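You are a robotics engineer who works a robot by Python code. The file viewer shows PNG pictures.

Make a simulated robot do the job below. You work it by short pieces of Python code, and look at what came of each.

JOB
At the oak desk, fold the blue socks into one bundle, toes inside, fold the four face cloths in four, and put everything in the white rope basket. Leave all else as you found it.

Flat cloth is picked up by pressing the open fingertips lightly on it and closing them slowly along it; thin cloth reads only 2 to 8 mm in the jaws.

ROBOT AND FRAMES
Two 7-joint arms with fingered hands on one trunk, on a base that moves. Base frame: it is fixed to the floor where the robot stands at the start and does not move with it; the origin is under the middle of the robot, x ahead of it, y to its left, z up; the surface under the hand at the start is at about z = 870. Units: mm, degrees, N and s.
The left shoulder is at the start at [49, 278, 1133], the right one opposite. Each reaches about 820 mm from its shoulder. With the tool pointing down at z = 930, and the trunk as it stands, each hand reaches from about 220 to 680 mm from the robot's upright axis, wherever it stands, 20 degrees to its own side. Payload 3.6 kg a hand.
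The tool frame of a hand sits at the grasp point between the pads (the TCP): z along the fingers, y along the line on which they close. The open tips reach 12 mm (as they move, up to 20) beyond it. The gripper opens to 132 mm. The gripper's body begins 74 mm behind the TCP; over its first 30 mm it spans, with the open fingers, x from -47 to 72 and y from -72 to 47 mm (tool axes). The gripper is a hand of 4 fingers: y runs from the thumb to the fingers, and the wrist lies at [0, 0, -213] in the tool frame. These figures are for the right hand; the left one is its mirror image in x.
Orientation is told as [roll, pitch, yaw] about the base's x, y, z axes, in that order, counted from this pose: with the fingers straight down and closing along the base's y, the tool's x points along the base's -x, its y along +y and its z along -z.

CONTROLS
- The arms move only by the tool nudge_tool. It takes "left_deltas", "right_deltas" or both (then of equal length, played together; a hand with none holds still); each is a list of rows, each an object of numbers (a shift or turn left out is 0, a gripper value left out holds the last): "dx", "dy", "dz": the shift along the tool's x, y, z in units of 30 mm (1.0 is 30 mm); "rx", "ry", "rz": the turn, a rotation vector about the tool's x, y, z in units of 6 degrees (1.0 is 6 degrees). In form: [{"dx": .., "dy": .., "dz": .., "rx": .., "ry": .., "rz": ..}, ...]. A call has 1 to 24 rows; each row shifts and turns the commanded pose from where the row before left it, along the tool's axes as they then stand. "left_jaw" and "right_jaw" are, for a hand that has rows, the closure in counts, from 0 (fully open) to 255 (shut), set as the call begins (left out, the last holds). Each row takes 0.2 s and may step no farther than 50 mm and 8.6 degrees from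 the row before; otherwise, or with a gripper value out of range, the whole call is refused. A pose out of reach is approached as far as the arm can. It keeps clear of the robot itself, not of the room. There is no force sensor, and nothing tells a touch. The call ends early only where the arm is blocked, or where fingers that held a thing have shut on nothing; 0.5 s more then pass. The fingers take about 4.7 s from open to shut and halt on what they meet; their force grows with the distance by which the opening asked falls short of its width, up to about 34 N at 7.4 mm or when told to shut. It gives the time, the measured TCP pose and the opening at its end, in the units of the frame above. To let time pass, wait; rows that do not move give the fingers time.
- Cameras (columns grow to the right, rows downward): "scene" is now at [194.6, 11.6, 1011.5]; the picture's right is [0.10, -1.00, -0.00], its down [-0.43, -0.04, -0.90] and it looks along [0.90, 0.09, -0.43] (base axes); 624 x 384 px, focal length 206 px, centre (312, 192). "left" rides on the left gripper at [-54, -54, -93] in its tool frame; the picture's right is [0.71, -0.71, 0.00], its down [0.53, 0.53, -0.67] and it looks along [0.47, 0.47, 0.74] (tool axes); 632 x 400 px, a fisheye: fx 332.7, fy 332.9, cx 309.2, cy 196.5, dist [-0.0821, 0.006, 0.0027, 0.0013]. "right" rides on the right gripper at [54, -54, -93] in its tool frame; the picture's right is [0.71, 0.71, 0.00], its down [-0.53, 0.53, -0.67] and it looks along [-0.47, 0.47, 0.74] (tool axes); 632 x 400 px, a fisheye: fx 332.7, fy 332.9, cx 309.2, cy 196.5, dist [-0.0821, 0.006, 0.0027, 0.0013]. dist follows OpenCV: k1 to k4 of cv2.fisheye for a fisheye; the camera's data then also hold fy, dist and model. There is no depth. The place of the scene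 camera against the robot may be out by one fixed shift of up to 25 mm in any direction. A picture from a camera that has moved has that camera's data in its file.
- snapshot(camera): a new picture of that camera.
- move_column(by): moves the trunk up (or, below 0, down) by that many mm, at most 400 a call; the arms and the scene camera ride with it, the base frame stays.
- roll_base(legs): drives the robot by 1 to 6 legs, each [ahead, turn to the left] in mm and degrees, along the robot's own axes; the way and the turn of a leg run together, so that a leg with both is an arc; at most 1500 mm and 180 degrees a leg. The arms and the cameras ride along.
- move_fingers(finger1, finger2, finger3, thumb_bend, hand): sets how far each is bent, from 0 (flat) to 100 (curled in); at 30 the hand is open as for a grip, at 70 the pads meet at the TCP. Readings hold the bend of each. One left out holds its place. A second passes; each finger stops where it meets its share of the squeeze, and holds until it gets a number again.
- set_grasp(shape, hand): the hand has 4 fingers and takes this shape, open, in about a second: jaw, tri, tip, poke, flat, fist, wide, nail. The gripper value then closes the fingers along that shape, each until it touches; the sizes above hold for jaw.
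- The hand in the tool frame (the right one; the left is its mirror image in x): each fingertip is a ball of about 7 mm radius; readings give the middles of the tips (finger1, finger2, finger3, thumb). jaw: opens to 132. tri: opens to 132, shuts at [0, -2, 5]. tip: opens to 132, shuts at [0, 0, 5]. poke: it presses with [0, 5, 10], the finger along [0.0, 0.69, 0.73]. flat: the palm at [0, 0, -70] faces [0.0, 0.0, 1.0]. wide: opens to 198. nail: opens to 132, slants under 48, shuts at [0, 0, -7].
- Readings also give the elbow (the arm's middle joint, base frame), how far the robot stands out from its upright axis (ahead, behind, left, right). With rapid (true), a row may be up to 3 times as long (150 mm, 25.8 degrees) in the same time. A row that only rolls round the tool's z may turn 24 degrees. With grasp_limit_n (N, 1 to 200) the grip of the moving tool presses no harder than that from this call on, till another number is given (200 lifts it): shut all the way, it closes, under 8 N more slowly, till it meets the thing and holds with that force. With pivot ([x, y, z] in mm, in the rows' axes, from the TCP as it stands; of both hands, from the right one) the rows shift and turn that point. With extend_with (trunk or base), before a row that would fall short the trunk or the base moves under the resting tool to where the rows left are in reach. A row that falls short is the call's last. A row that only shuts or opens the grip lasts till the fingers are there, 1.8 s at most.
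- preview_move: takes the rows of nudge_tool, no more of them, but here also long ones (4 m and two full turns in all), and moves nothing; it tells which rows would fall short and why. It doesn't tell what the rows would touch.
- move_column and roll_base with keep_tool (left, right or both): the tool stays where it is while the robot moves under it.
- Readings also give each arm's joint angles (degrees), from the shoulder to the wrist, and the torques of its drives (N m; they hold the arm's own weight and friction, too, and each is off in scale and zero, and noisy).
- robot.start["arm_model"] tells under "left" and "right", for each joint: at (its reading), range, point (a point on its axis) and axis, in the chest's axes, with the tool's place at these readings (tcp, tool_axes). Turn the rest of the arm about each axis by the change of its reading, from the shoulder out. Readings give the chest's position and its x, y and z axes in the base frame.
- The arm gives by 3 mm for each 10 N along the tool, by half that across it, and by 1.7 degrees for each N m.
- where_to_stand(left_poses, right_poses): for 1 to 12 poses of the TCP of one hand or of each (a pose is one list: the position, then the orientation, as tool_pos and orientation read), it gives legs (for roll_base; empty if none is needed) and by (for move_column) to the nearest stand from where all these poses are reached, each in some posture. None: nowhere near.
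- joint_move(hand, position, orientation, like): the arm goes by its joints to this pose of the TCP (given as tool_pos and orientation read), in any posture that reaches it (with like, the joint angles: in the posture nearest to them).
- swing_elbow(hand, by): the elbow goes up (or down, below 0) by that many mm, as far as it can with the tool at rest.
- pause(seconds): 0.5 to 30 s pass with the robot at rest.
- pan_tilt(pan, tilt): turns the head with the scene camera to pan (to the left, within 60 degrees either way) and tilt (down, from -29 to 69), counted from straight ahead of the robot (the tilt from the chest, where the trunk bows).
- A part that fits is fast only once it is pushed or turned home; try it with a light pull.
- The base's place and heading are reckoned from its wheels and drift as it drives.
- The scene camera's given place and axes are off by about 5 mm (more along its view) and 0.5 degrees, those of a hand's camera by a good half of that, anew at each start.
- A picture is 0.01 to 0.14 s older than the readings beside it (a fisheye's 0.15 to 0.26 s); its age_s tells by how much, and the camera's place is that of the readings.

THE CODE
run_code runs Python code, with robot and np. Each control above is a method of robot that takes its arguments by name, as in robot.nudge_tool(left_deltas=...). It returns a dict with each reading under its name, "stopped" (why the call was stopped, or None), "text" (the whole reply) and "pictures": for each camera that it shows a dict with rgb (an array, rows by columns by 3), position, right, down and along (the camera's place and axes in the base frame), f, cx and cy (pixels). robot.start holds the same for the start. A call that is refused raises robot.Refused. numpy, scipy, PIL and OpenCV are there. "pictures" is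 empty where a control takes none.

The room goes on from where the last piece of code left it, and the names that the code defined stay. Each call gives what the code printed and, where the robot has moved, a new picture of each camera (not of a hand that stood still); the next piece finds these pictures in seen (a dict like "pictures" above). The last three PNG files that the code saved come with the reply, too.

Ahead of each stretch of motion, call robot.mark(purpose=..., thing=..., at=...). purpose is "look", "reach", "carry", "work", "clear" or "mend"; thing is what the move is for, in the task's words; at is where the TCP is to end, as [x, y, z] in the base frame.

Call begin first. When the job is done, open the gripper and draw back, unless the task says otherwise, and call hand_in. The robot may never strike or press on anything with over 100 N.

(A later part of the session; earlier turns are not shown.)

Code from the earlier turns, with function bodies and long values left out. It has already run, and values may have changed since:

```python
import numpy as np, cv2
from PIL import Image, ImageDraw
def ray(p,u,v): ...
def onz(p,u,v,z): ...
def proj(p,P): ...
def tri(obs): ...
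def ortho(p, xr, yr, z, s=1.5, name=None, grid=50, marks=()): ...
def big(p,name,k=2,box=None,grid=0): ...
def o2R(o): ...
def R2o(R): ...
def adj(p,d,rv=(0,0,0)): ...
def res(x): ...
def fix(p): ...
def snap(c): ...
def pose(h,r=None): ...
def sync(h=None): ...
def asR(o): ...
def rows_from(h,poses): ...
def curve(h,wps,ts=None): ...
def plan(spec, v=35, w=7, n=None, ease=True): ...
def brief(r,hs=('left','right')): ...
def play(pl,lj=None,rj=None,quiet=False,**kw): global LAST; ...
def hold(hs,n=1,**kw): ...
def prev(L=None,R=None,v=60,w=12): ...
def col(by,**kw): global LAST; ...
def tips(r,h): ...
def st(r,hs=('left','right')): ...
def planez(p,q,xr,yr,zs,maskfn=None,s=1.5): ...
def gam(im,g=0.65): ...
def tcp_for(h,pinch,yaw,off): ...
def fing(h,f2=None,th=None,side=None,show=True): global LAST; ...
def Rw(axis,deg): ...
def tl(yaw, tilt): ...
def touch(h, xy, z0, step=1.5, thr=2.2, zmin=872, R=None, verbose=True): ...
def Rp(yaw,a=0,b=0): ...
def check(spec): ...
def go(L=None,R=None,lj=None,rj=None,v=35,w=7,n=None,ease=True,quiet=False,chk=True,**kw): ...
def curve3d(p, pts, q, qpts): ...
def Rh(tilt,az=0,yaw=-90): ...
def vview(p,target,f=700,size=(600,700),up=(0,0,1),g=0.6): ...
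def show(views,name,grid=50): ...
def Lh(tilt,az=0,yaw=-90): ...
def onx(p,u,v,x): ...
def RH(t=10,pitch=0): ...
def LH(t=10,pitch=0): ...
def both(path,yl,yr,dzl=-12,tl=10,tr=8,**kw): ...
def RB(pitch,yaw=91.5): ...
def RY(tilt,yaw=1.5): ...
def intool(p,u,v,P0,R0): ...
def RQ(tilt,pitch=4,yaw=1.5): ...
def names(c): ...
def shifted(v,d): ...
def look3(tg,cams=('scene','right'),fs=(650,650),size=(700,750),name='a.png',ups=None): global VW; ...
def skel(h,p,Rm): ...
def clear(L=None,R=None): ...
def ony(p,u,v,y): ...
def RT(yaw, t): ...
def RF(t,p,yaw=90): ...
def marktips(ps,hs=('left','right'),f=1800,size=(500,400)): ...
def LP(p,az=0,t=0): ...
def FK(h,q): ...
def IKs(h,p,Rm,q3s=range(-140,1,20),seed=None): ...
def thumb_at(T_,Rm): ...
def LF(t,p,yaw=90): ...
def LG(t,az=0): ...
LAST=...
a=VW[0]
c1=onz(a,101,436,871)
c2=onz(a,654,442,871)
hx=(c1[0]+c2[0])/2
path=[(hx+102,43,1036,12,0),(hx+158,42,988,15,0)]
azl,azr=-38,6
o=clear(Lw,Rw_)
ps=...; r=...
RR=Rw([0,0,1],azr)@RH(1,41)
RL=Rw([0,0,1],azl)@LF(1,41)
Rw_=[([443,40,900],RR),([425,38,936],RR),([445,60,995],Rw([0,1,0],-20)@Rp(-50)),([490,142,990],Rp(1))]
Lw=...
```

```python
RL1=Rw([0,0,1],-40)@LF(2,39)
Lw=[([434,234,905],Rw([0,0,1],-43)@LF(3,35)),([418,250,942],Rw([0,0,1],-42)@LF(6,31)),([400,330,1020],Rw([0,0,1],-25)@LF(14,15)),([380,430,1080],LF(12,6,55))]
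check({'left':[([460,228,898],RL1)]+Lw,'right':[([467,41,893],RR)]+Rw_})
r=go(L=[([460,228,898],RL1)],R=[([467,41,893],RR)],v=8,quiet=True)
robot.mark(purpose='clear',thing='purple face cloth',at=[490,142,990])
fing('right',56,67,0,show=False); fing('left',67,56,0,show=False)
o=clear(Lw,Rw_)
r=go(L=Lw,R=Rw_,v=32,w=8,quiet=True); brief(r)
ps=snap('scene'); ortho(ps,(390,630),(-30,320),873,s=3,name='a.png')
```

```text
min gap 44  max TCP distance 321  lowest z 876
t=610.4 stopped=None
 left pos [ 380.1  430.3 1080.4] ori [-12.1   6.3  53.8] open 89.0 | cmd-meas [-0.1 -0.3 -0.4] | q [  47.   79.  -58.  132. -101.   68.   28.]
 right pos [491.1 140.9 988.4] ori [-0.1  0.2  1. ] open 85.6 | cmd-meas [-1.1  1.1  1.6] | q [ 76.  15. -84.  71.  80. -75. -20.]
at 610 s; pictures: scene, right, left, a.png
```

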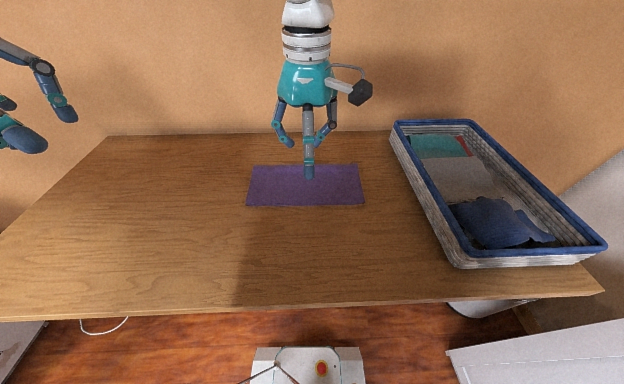

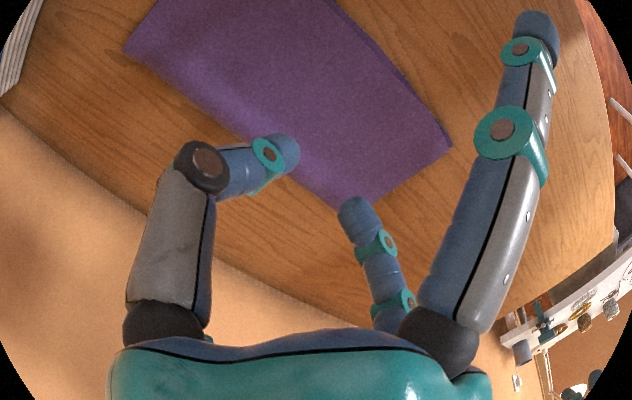

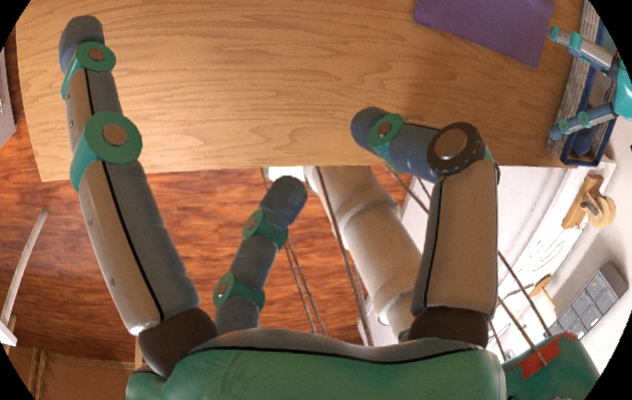

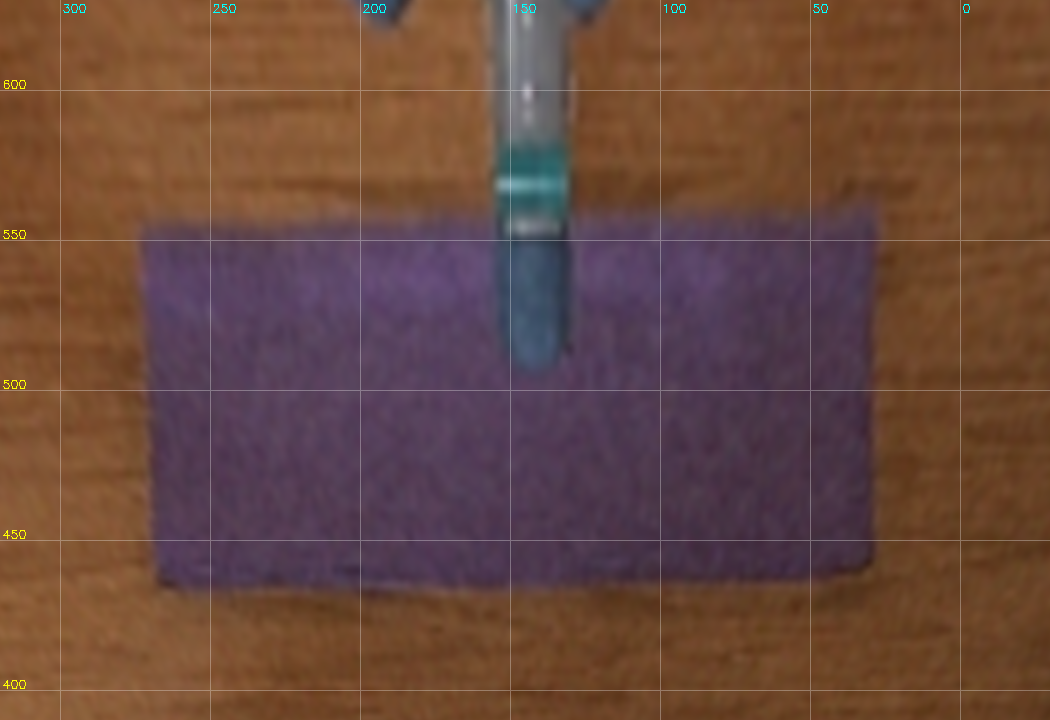

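```python
robot.mark(purpose='reach',thing='purple face cloth',at=[492,149,879])
fing('right',56,56,0,show=False)
Rg=Rp(1.3)
r=go(R=[([492,148,930],Rg),([492,149.5,895],Rg),([492,149.5,879],Rg)],v=20,quiet=True); st(r,['right'])
if r['right_tool_pos'][2]-879<1.5:
    r=touch('right',(492,149.5),878,step=1,thr=1.8,zmin=876)
fing('right',76,76,0)
tp=np.array(LAST['right_fingertips']); held=np.linalg.norm(tp[1]-tp[3])>12
look3([492,149,885],cams=('scene','right'),fs=(1100,400),size=(750,450),name='b.png')
if held:
    robot.mark(purpose='work',thing='purple face cloth',at=[490,50,1020])
    r=go(R=[([492,149.5,930],Rg),([492,143,995],Rg),([490,50,1020],RQ(3,0))],v=20,quiet=True); brief(r,['right'])
    look3([490,50,965],cams=('scene','right'),fs=(1200,400),size=(750,600));
```

```text
right cmd z 879.0 meas [492.8 148.6 881.4] ori [-0.1  0.2  1.5] open 89.0 tips [ 0.2 29.9  5.4] [ -0.3 -28.7   5.8] tq [9.33, 0.83, 1.98, 0.08, -0.11, -0.07, 0.09]
t 614.2 right open 84.5 bend [0.0, 68.0, 0.0, 71.0] tips [[97.3, -0.6, -10.8], [0.1, 10.2, 4.6], [-98.3, 0.2, -12.7], [0.4, -2.5, 2.1]] pos [493.1, 149.8, 880.8] None
t=617.5 stopped=None
 right pos [ 491.    49.1 1018.8] ori [2.9 0.1 1.4] open 84.5 | cmd-meas [-1.   0.9  1.2] | q [ 73.  34. -81.  89.  81. -74. -22.]
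at 618 s; pictures: scene, right, b.png, a.png
```

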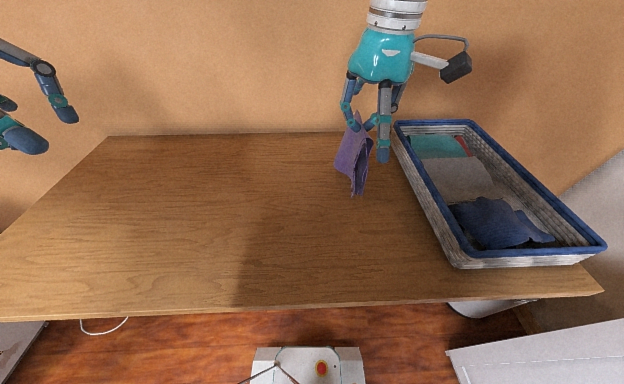

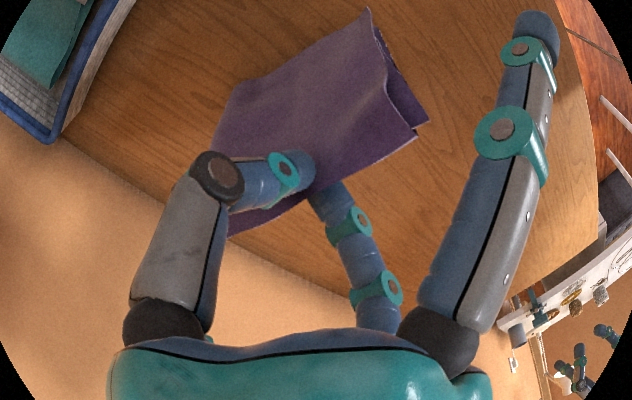

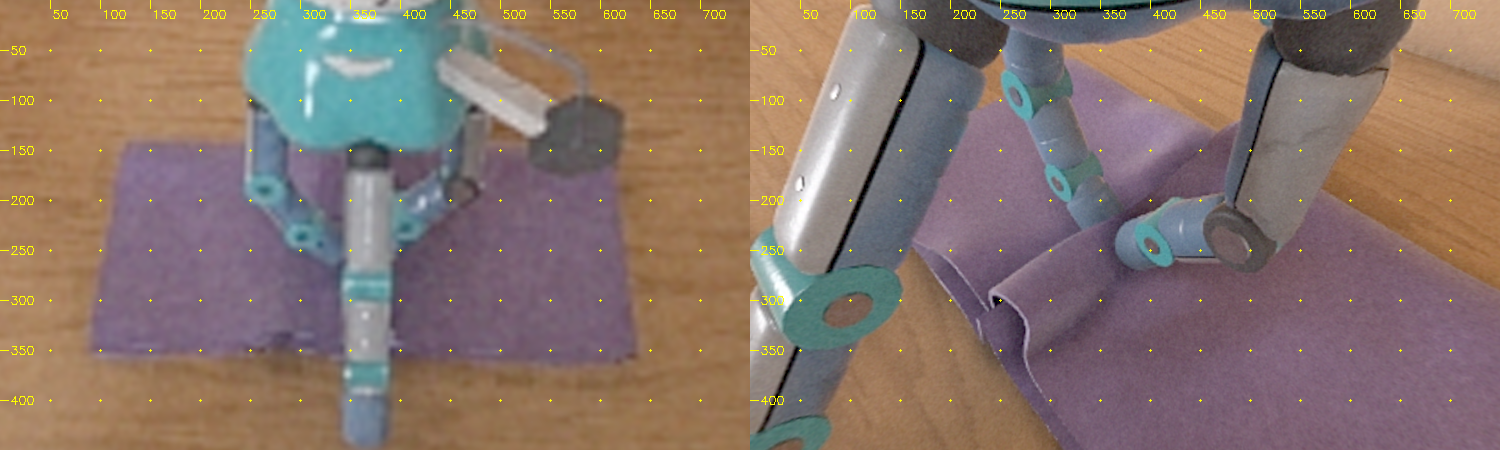

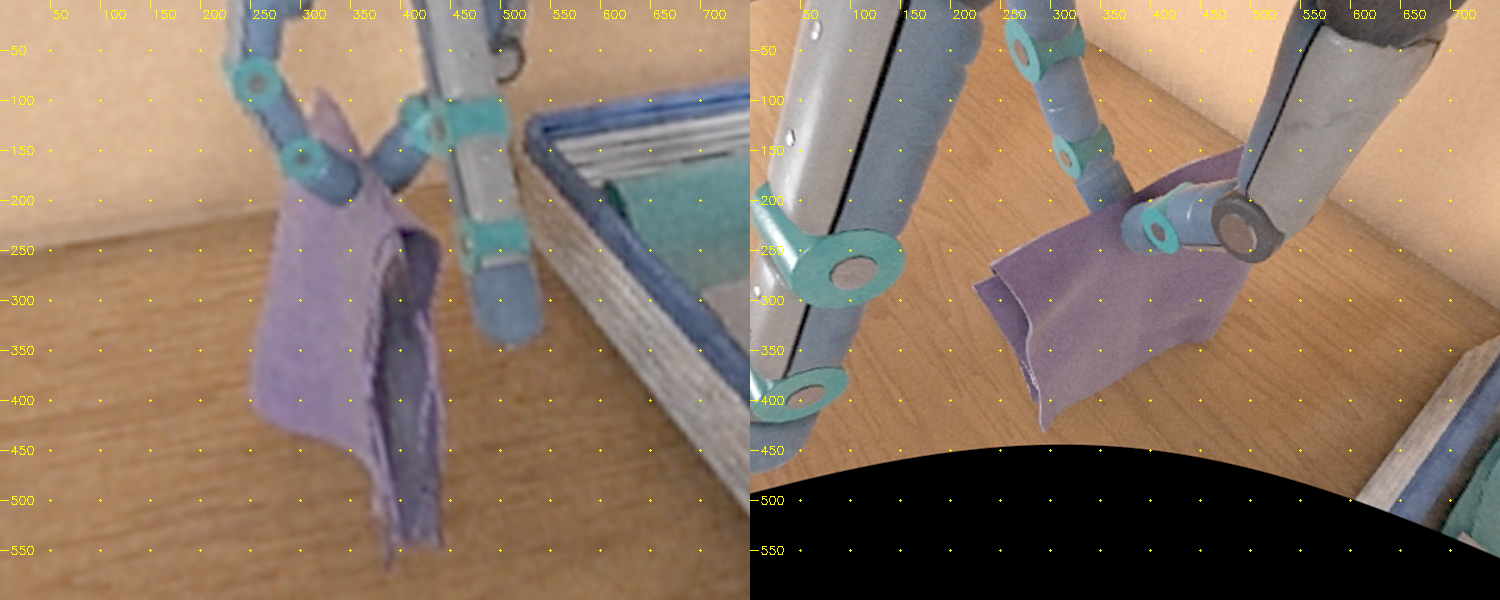

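```python
robot.mark(purpose='carry',thing='purple face cloth',at=[490,-229,929])
wp=[([490,-17,1003],RQ(4,0)),([490,-52,986],RQ(10,0)),([490,-94,966],RQ(22,0)),([490,-134,950],RQ(32,0)),([490,-178,939],RQ(34,0)),([490,-229,929],RQ(37,0))]
r=go(R=wp,v=20,w=6,quiet=True); brief(r,['right'])
look3([480,-185,890],cams=('scene','right'),fs=(1300,380),size=(800,600));
```

```text
t=623.1 stopped=None
 right pos [ 490.7 -230.   928.6] ori [36.8 -0.5  1.2] open 84.6 | cmd-meas [-0.7  1.   0.4] | q [  40.   58.  -60.   61.  121.  -65. -102.]
at 623 s; pictures: scene, right, a.png
```

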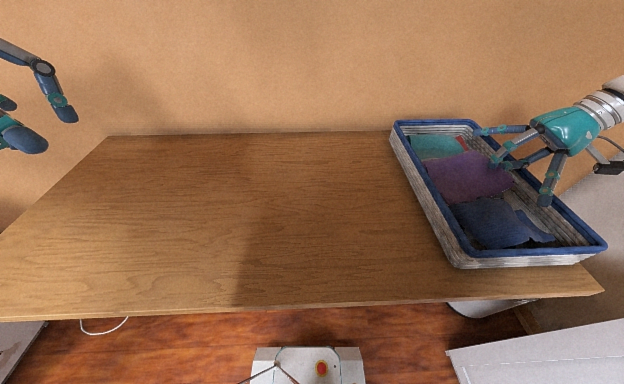

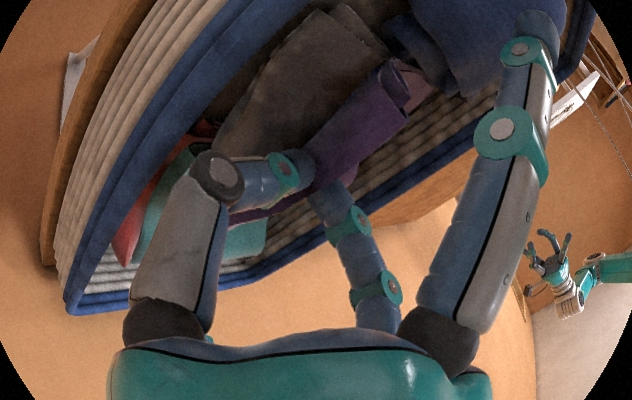

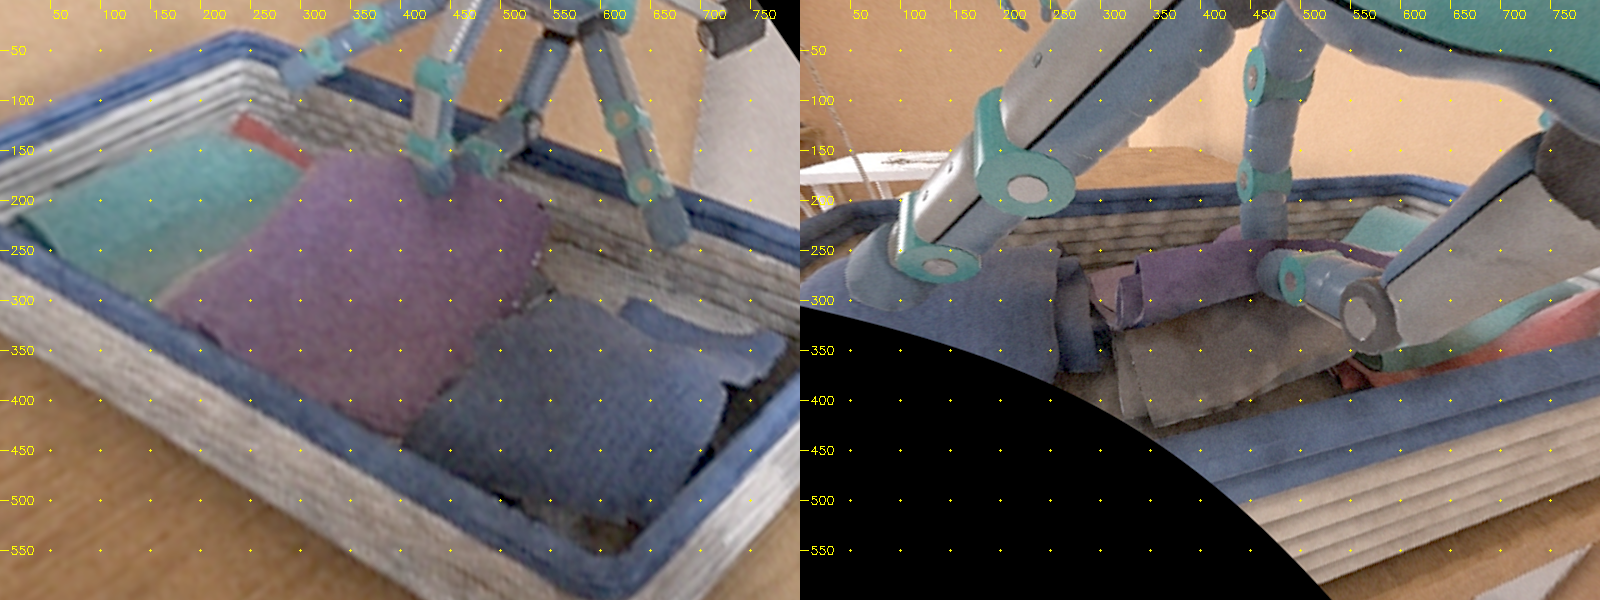

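```python
r=go(R=[([490,-230,925],RQ(38,0))],v=10,w=5,quiet=True)
robot.mark(purpose='clear',thing='purple face cloth',at=[365,-190,1035])
fing('right',58,74,0,show=False)
r=go(R=[([490,-242,935],RQ(36,0)),([486,-246,963],RQ(28,0)),([440,-225,1012],Rh(14,0,-20)),([365,-190,1035],Rh(2,0,-45))],v=22,w=7,quiet=True)
brief(r,['right'])
look3([440,-190,885],cams=('scene','right'),fs=(1200,850),size=(800,800),ups=[(0,0,1),(1,0,0)]);
```

```text
t=627.7 stopped=None
 right pos [ 366.  -190.6 1035.1] ori [  1.4   1.6 -45. ] open 84.3 | cmd-meas [-1.   0.6 -0.1] | q [ 55.  82. -76. 126.  78. -68.  13.]
at 628 s; pictures: scene, right, a.png
```

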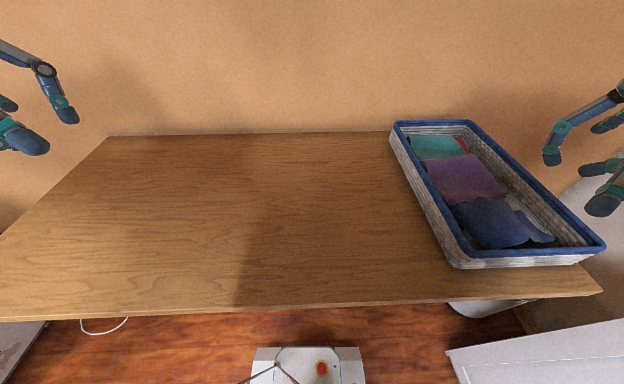

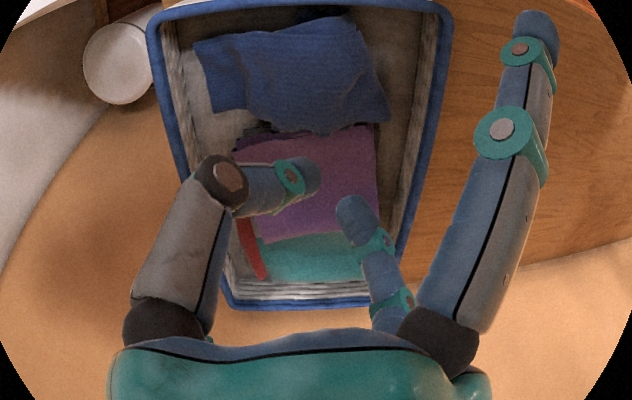

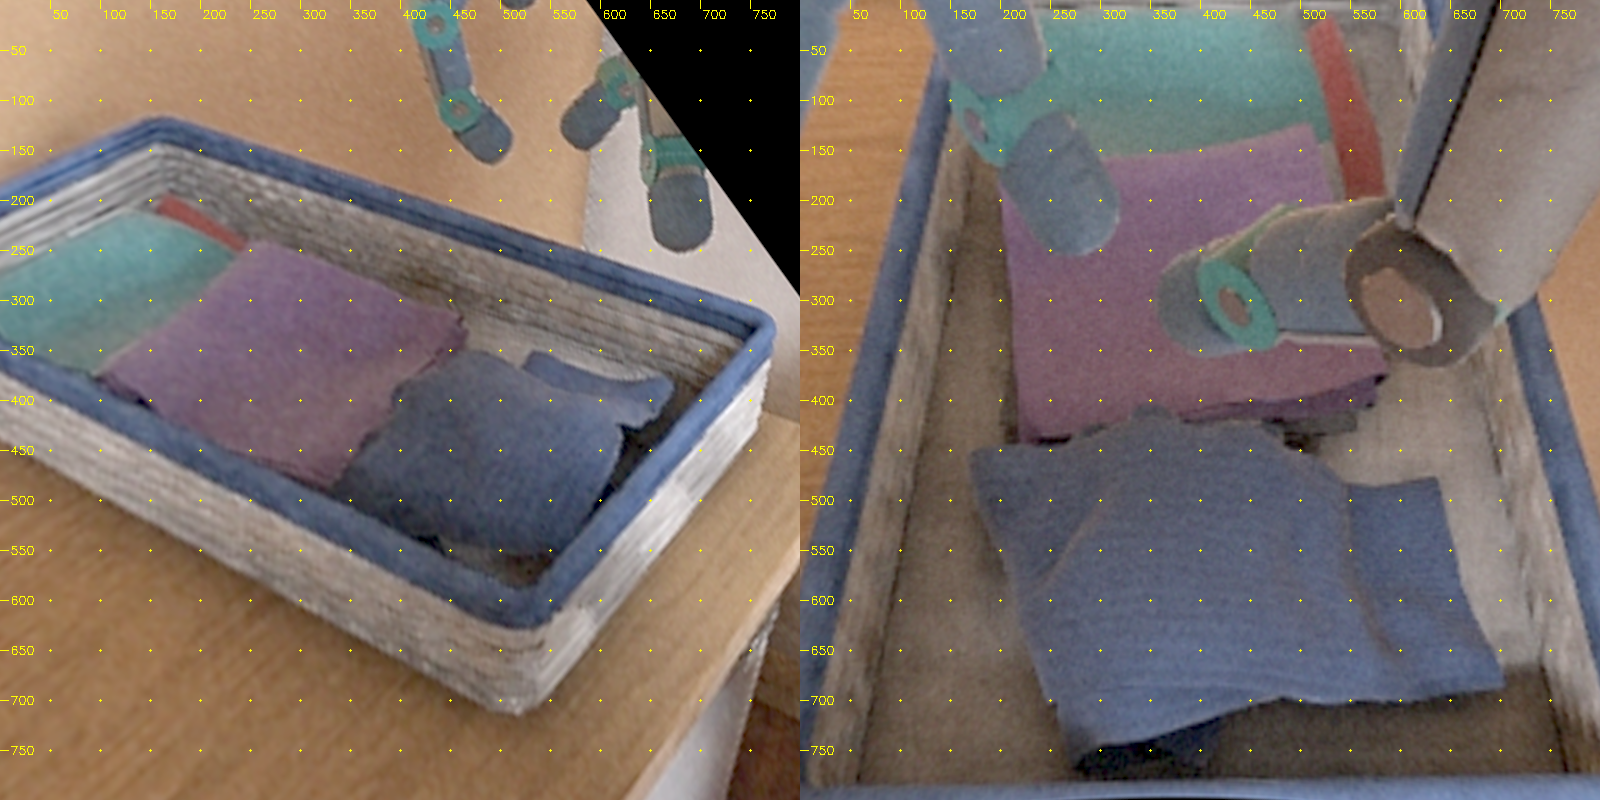

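```python
pr=snap('right'); ps=snap('scene')
acc=np.mean([snap('right')['rgb'].astype(float) for _ in range(4)],axis=0); pr['rgb']=acc.astype(np.uint8)
v=vview(pr,[385,-195,890],f=1700,size=(1200,850),up=(1,0,0),g=0.5)
im=v['rgb'].astype(float); lo,hi=np.percentile(im,1),np.percentile(im,99); v['rgb']=np.clip((im-lo)/(hi-lo)*255,0,255).astype(np.uint8)
show([v],'a.png')
ortho(pr,(300,700),(-320,-60),890,s=2.4,name='b.png')
ortho(ps,(280,720),(-330,-20),916,s=2,name='c.png')
```

```text
at 628 s; pictures: a.png, b.png, c.png
```

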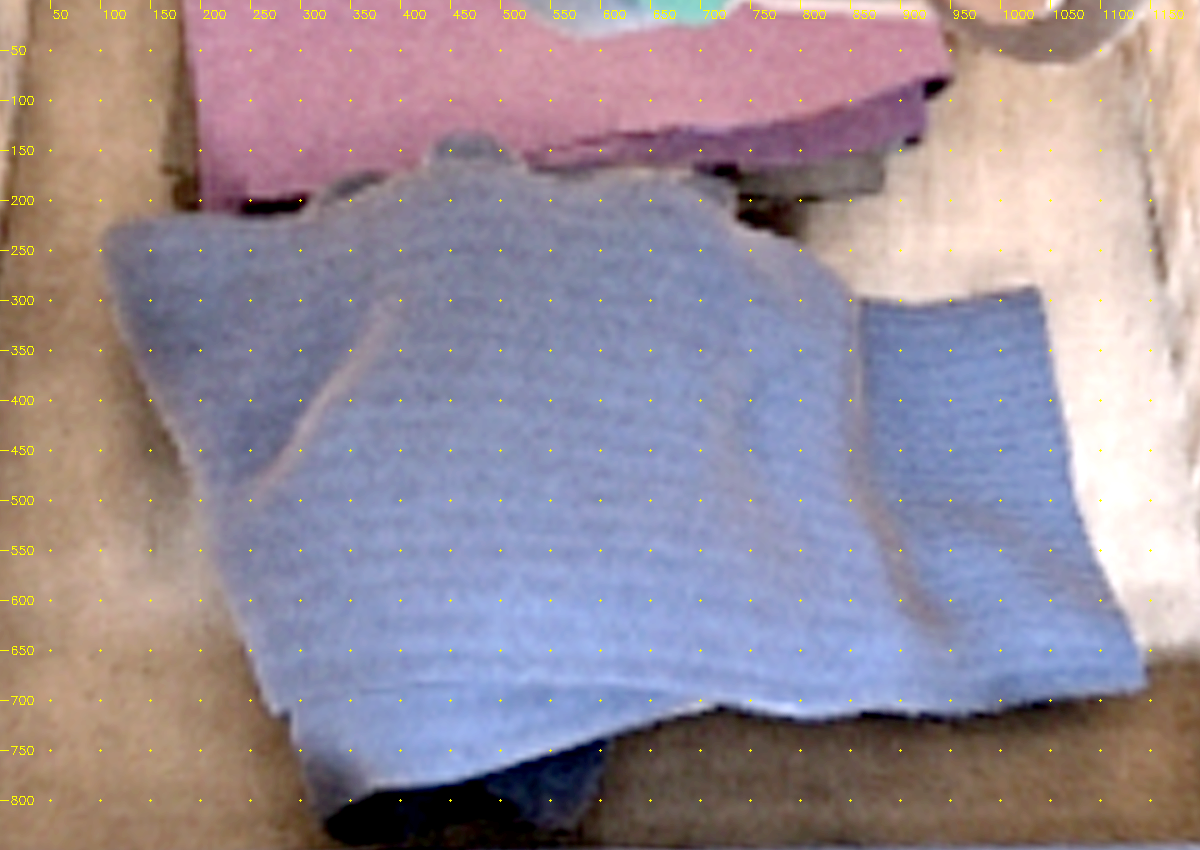

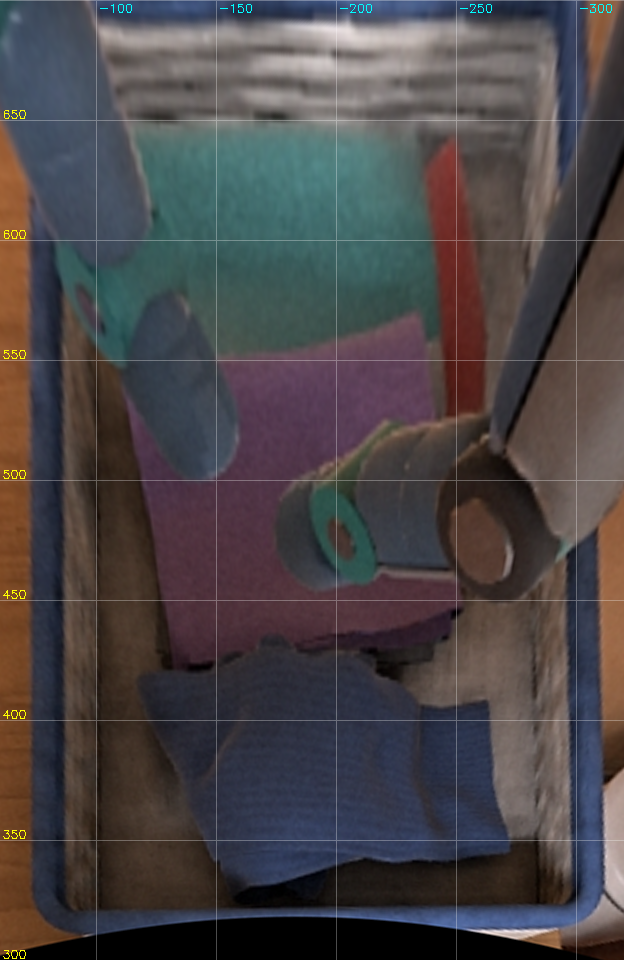

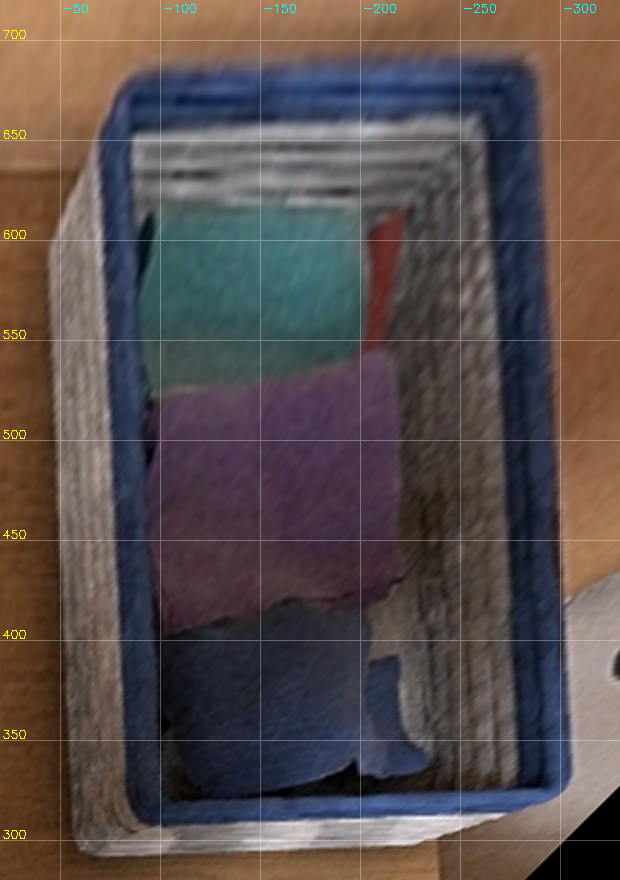

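```python
sp=robot.start['pictures']; print(sp.keys())
s0=fix(sp['scene'])
Image.fromarray(np.hstack([big(sp['scene'],None,1.5),big(sp['right'],None,1.44)[:576]])).save('a.png') if False else None
big(sp['scene'],'a.png',2); big(sp['right'],'b.png',2); big(sp['left'],'c.png',2)
import os; print(sorted(os.listdir('.'))[:80])
```

```text
dict_keys(['scene', 'right', 'left'])
['.link', '.mark', '.new', '.shown', 'a.png', 'b.png', 'c.png', 'helper.py', 'l.png', 'mot.py', 'now.json', 'pics', 'printed.txt', 'r.png', 's.png']
at 628 s; pictures: a.png, b.png, c.png
```

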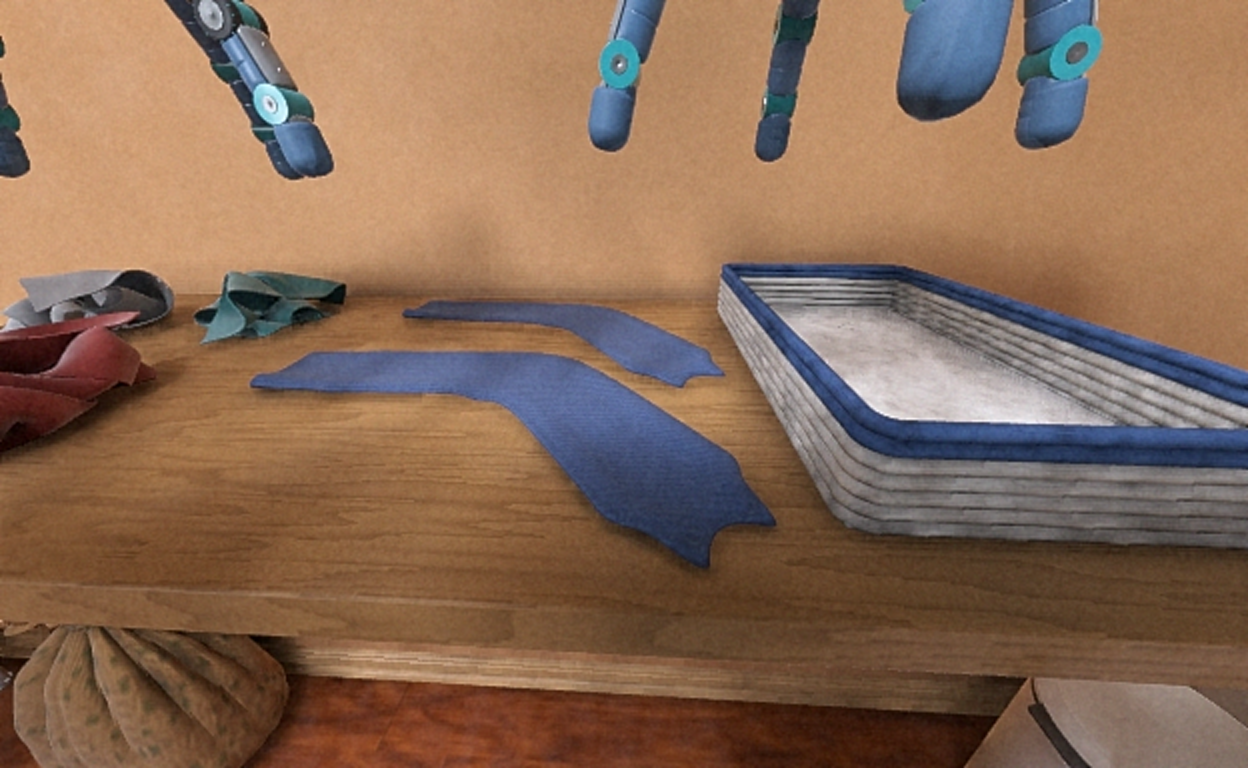

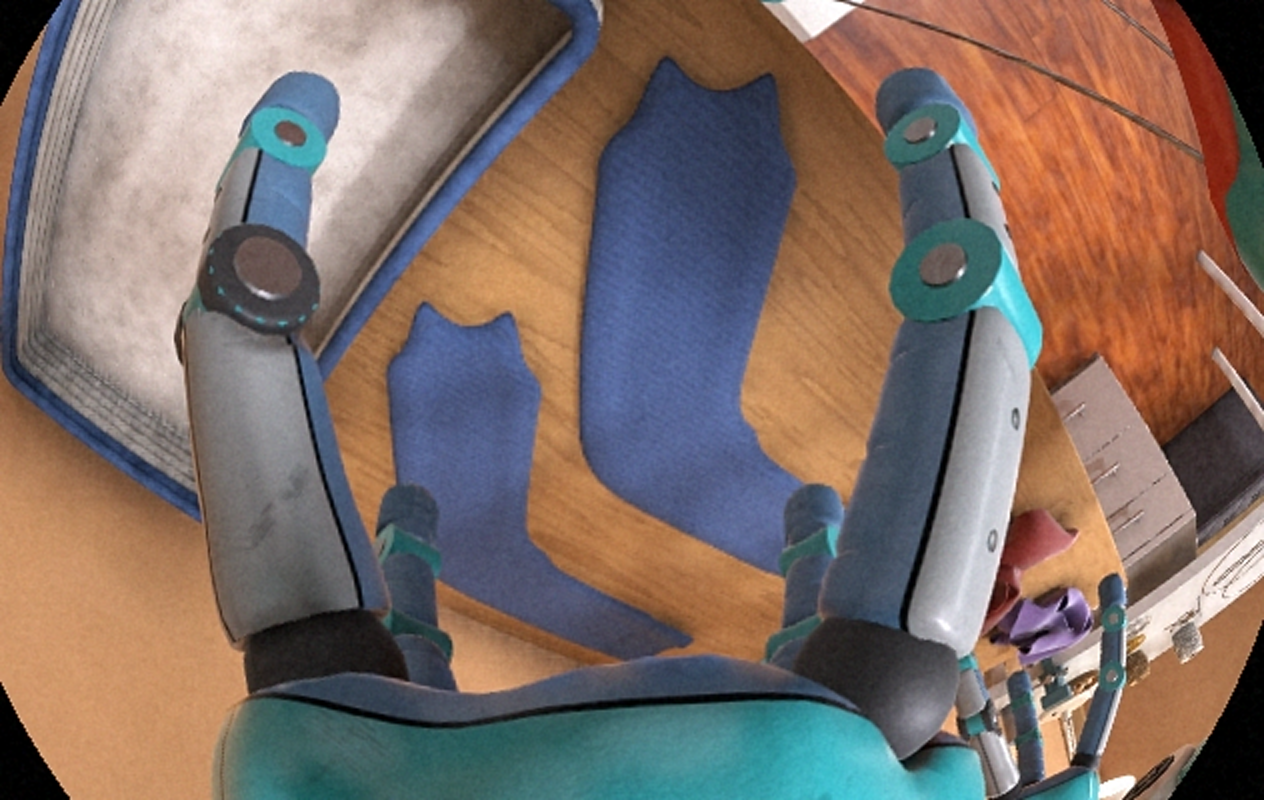

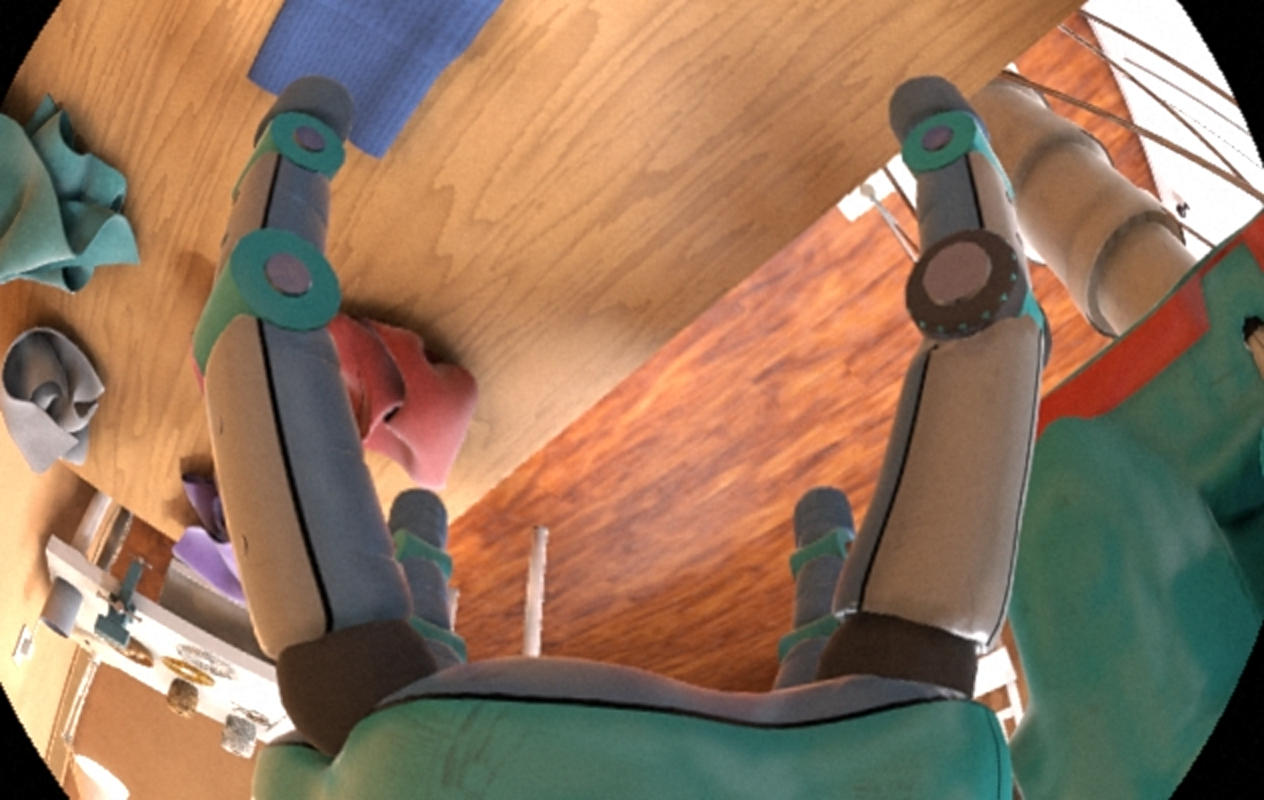

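```python
pr0=sp['right']; pl0=sp['left']
toe=onz(pr0,718/2,68/2,872); heel=onz(pr0,665/2,440/2,872); cuff=(onz(pl0,248/2,78/2,875)+onz(pl0,378/2,158/2,875))/2
print(toe,heel,cuff,np.linalg.norm(toe-heel),np.linalg.norm(heel-cuff),np.linalg.norm(toe-cuff))
print('width',np.linalg.norm(onz(pl0,248/2,78/2,875)-onz(pl0,378/2,158/2,875)))
for q,z in [((103,232),885),((1142,688),876),((1040,289),876),((325,825),880),((860,300),890),((470,133),895)]: print(onz(v,*q,z))
```

```text
[309.  -41.9 872. ] [457.9  87.4 872. ] [454.  301.8 875. ] 197.24992595300841 214.4658641777666 373.062204406674
width 71.31441453328743
[ 420.2 -115.3  885. ]
[ 348.3 -276.4  876. ]
[ 414.8 -267.5  876. ]
[ 327.3 -155.7  880. ]
[ 405.9 -235.3  890. ]
[ 432.6 -174.5  895. ]
at 628 s; pictures: none, as the robot has not moved
```

```python
robot.mark(purpose='clear',thing='white rope basket',at=[365,-170,1130])
Lw=[([372,430,1130],LF(8,4,55))]; Rw_=[([365,-170,1130],Rh(2,0,-45))]
r=go(L=Lw,R=Rw_,lj=0,rj=0,v=20,quiet=True); r=robot.pause(seconds=2.0); LAST=r; brief(r)
print(r['left_bend'],r['right_bend'])
look3([490,-185,885],cams=('scene','right'),fs=(1050,850),size=(800,800),ups=[(0,0,1),(1,0,0)]);
```

```text
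t=631.4 stopped=None
 left pos [ 372.3  430.1 1129.7] ori [-8.   4.1 54.4] open 131.2 | cmd-meas [-0.3 -0.1  0.3] | q [ 54.  80. -55. 134. -93.  78.  31.]
 right pos [ 366.2 -171.1 1129.7] ori [  1.    1.4 -44.9] open 130.7 | cmd-meas [-1.2  1.1  0.3] | q [ 65.  85. -68. 131.  91. -78.  15.]
[4.0, 30.0, 7.0, 31.0] [4.0, 30.0, 6.0, 31.0]
at 631 s; pictures: scene, right, left, a.png
```

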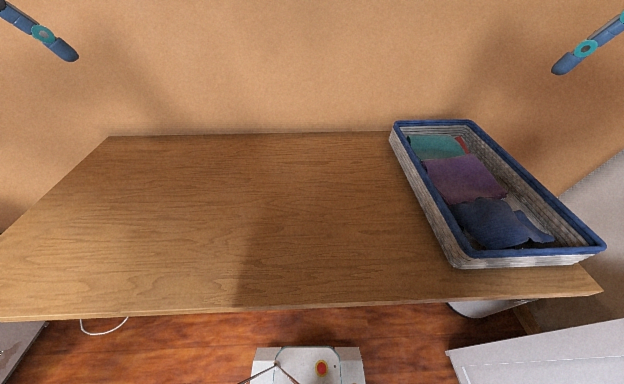

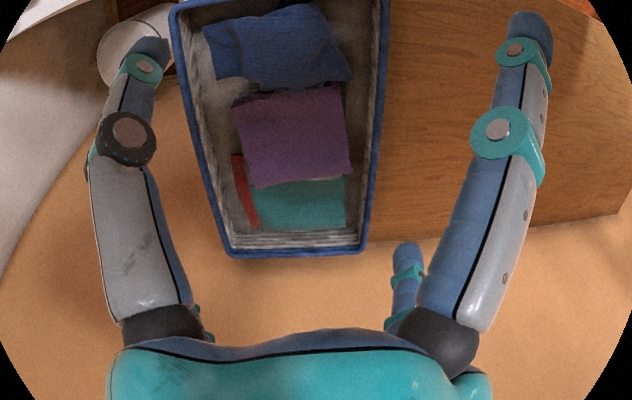

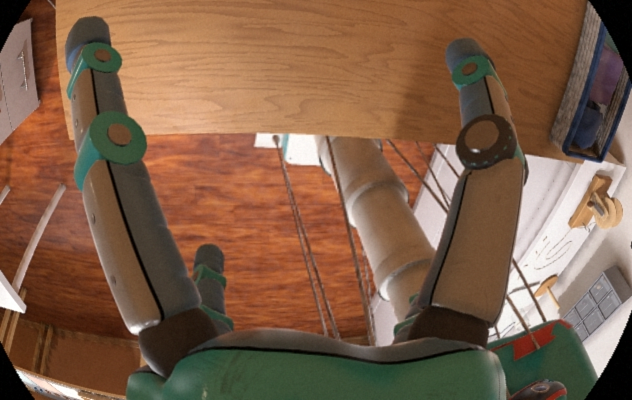

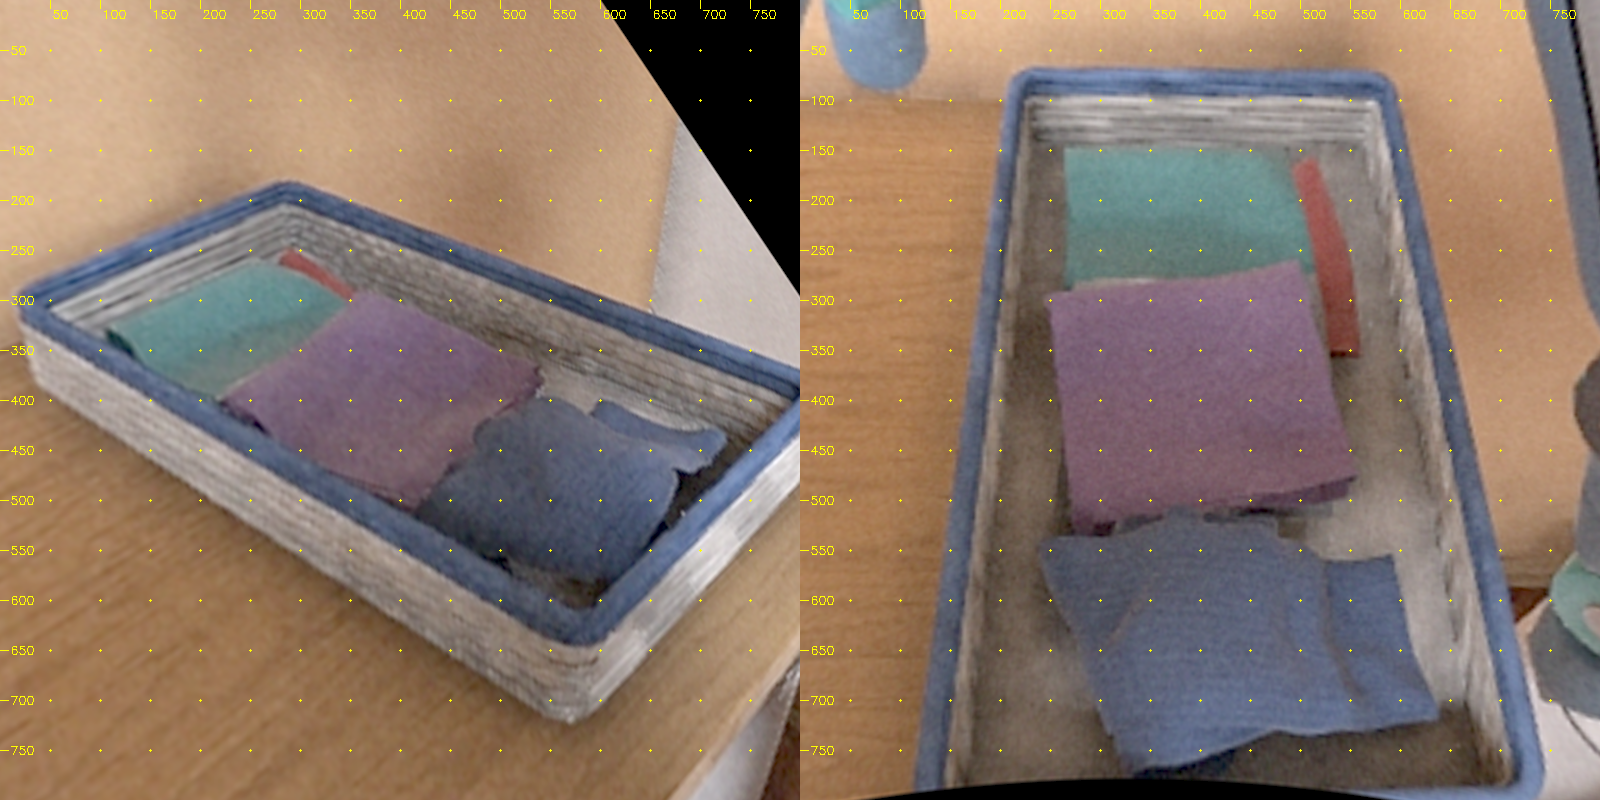

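Request:
hand_in()

```text
Handed in.
```

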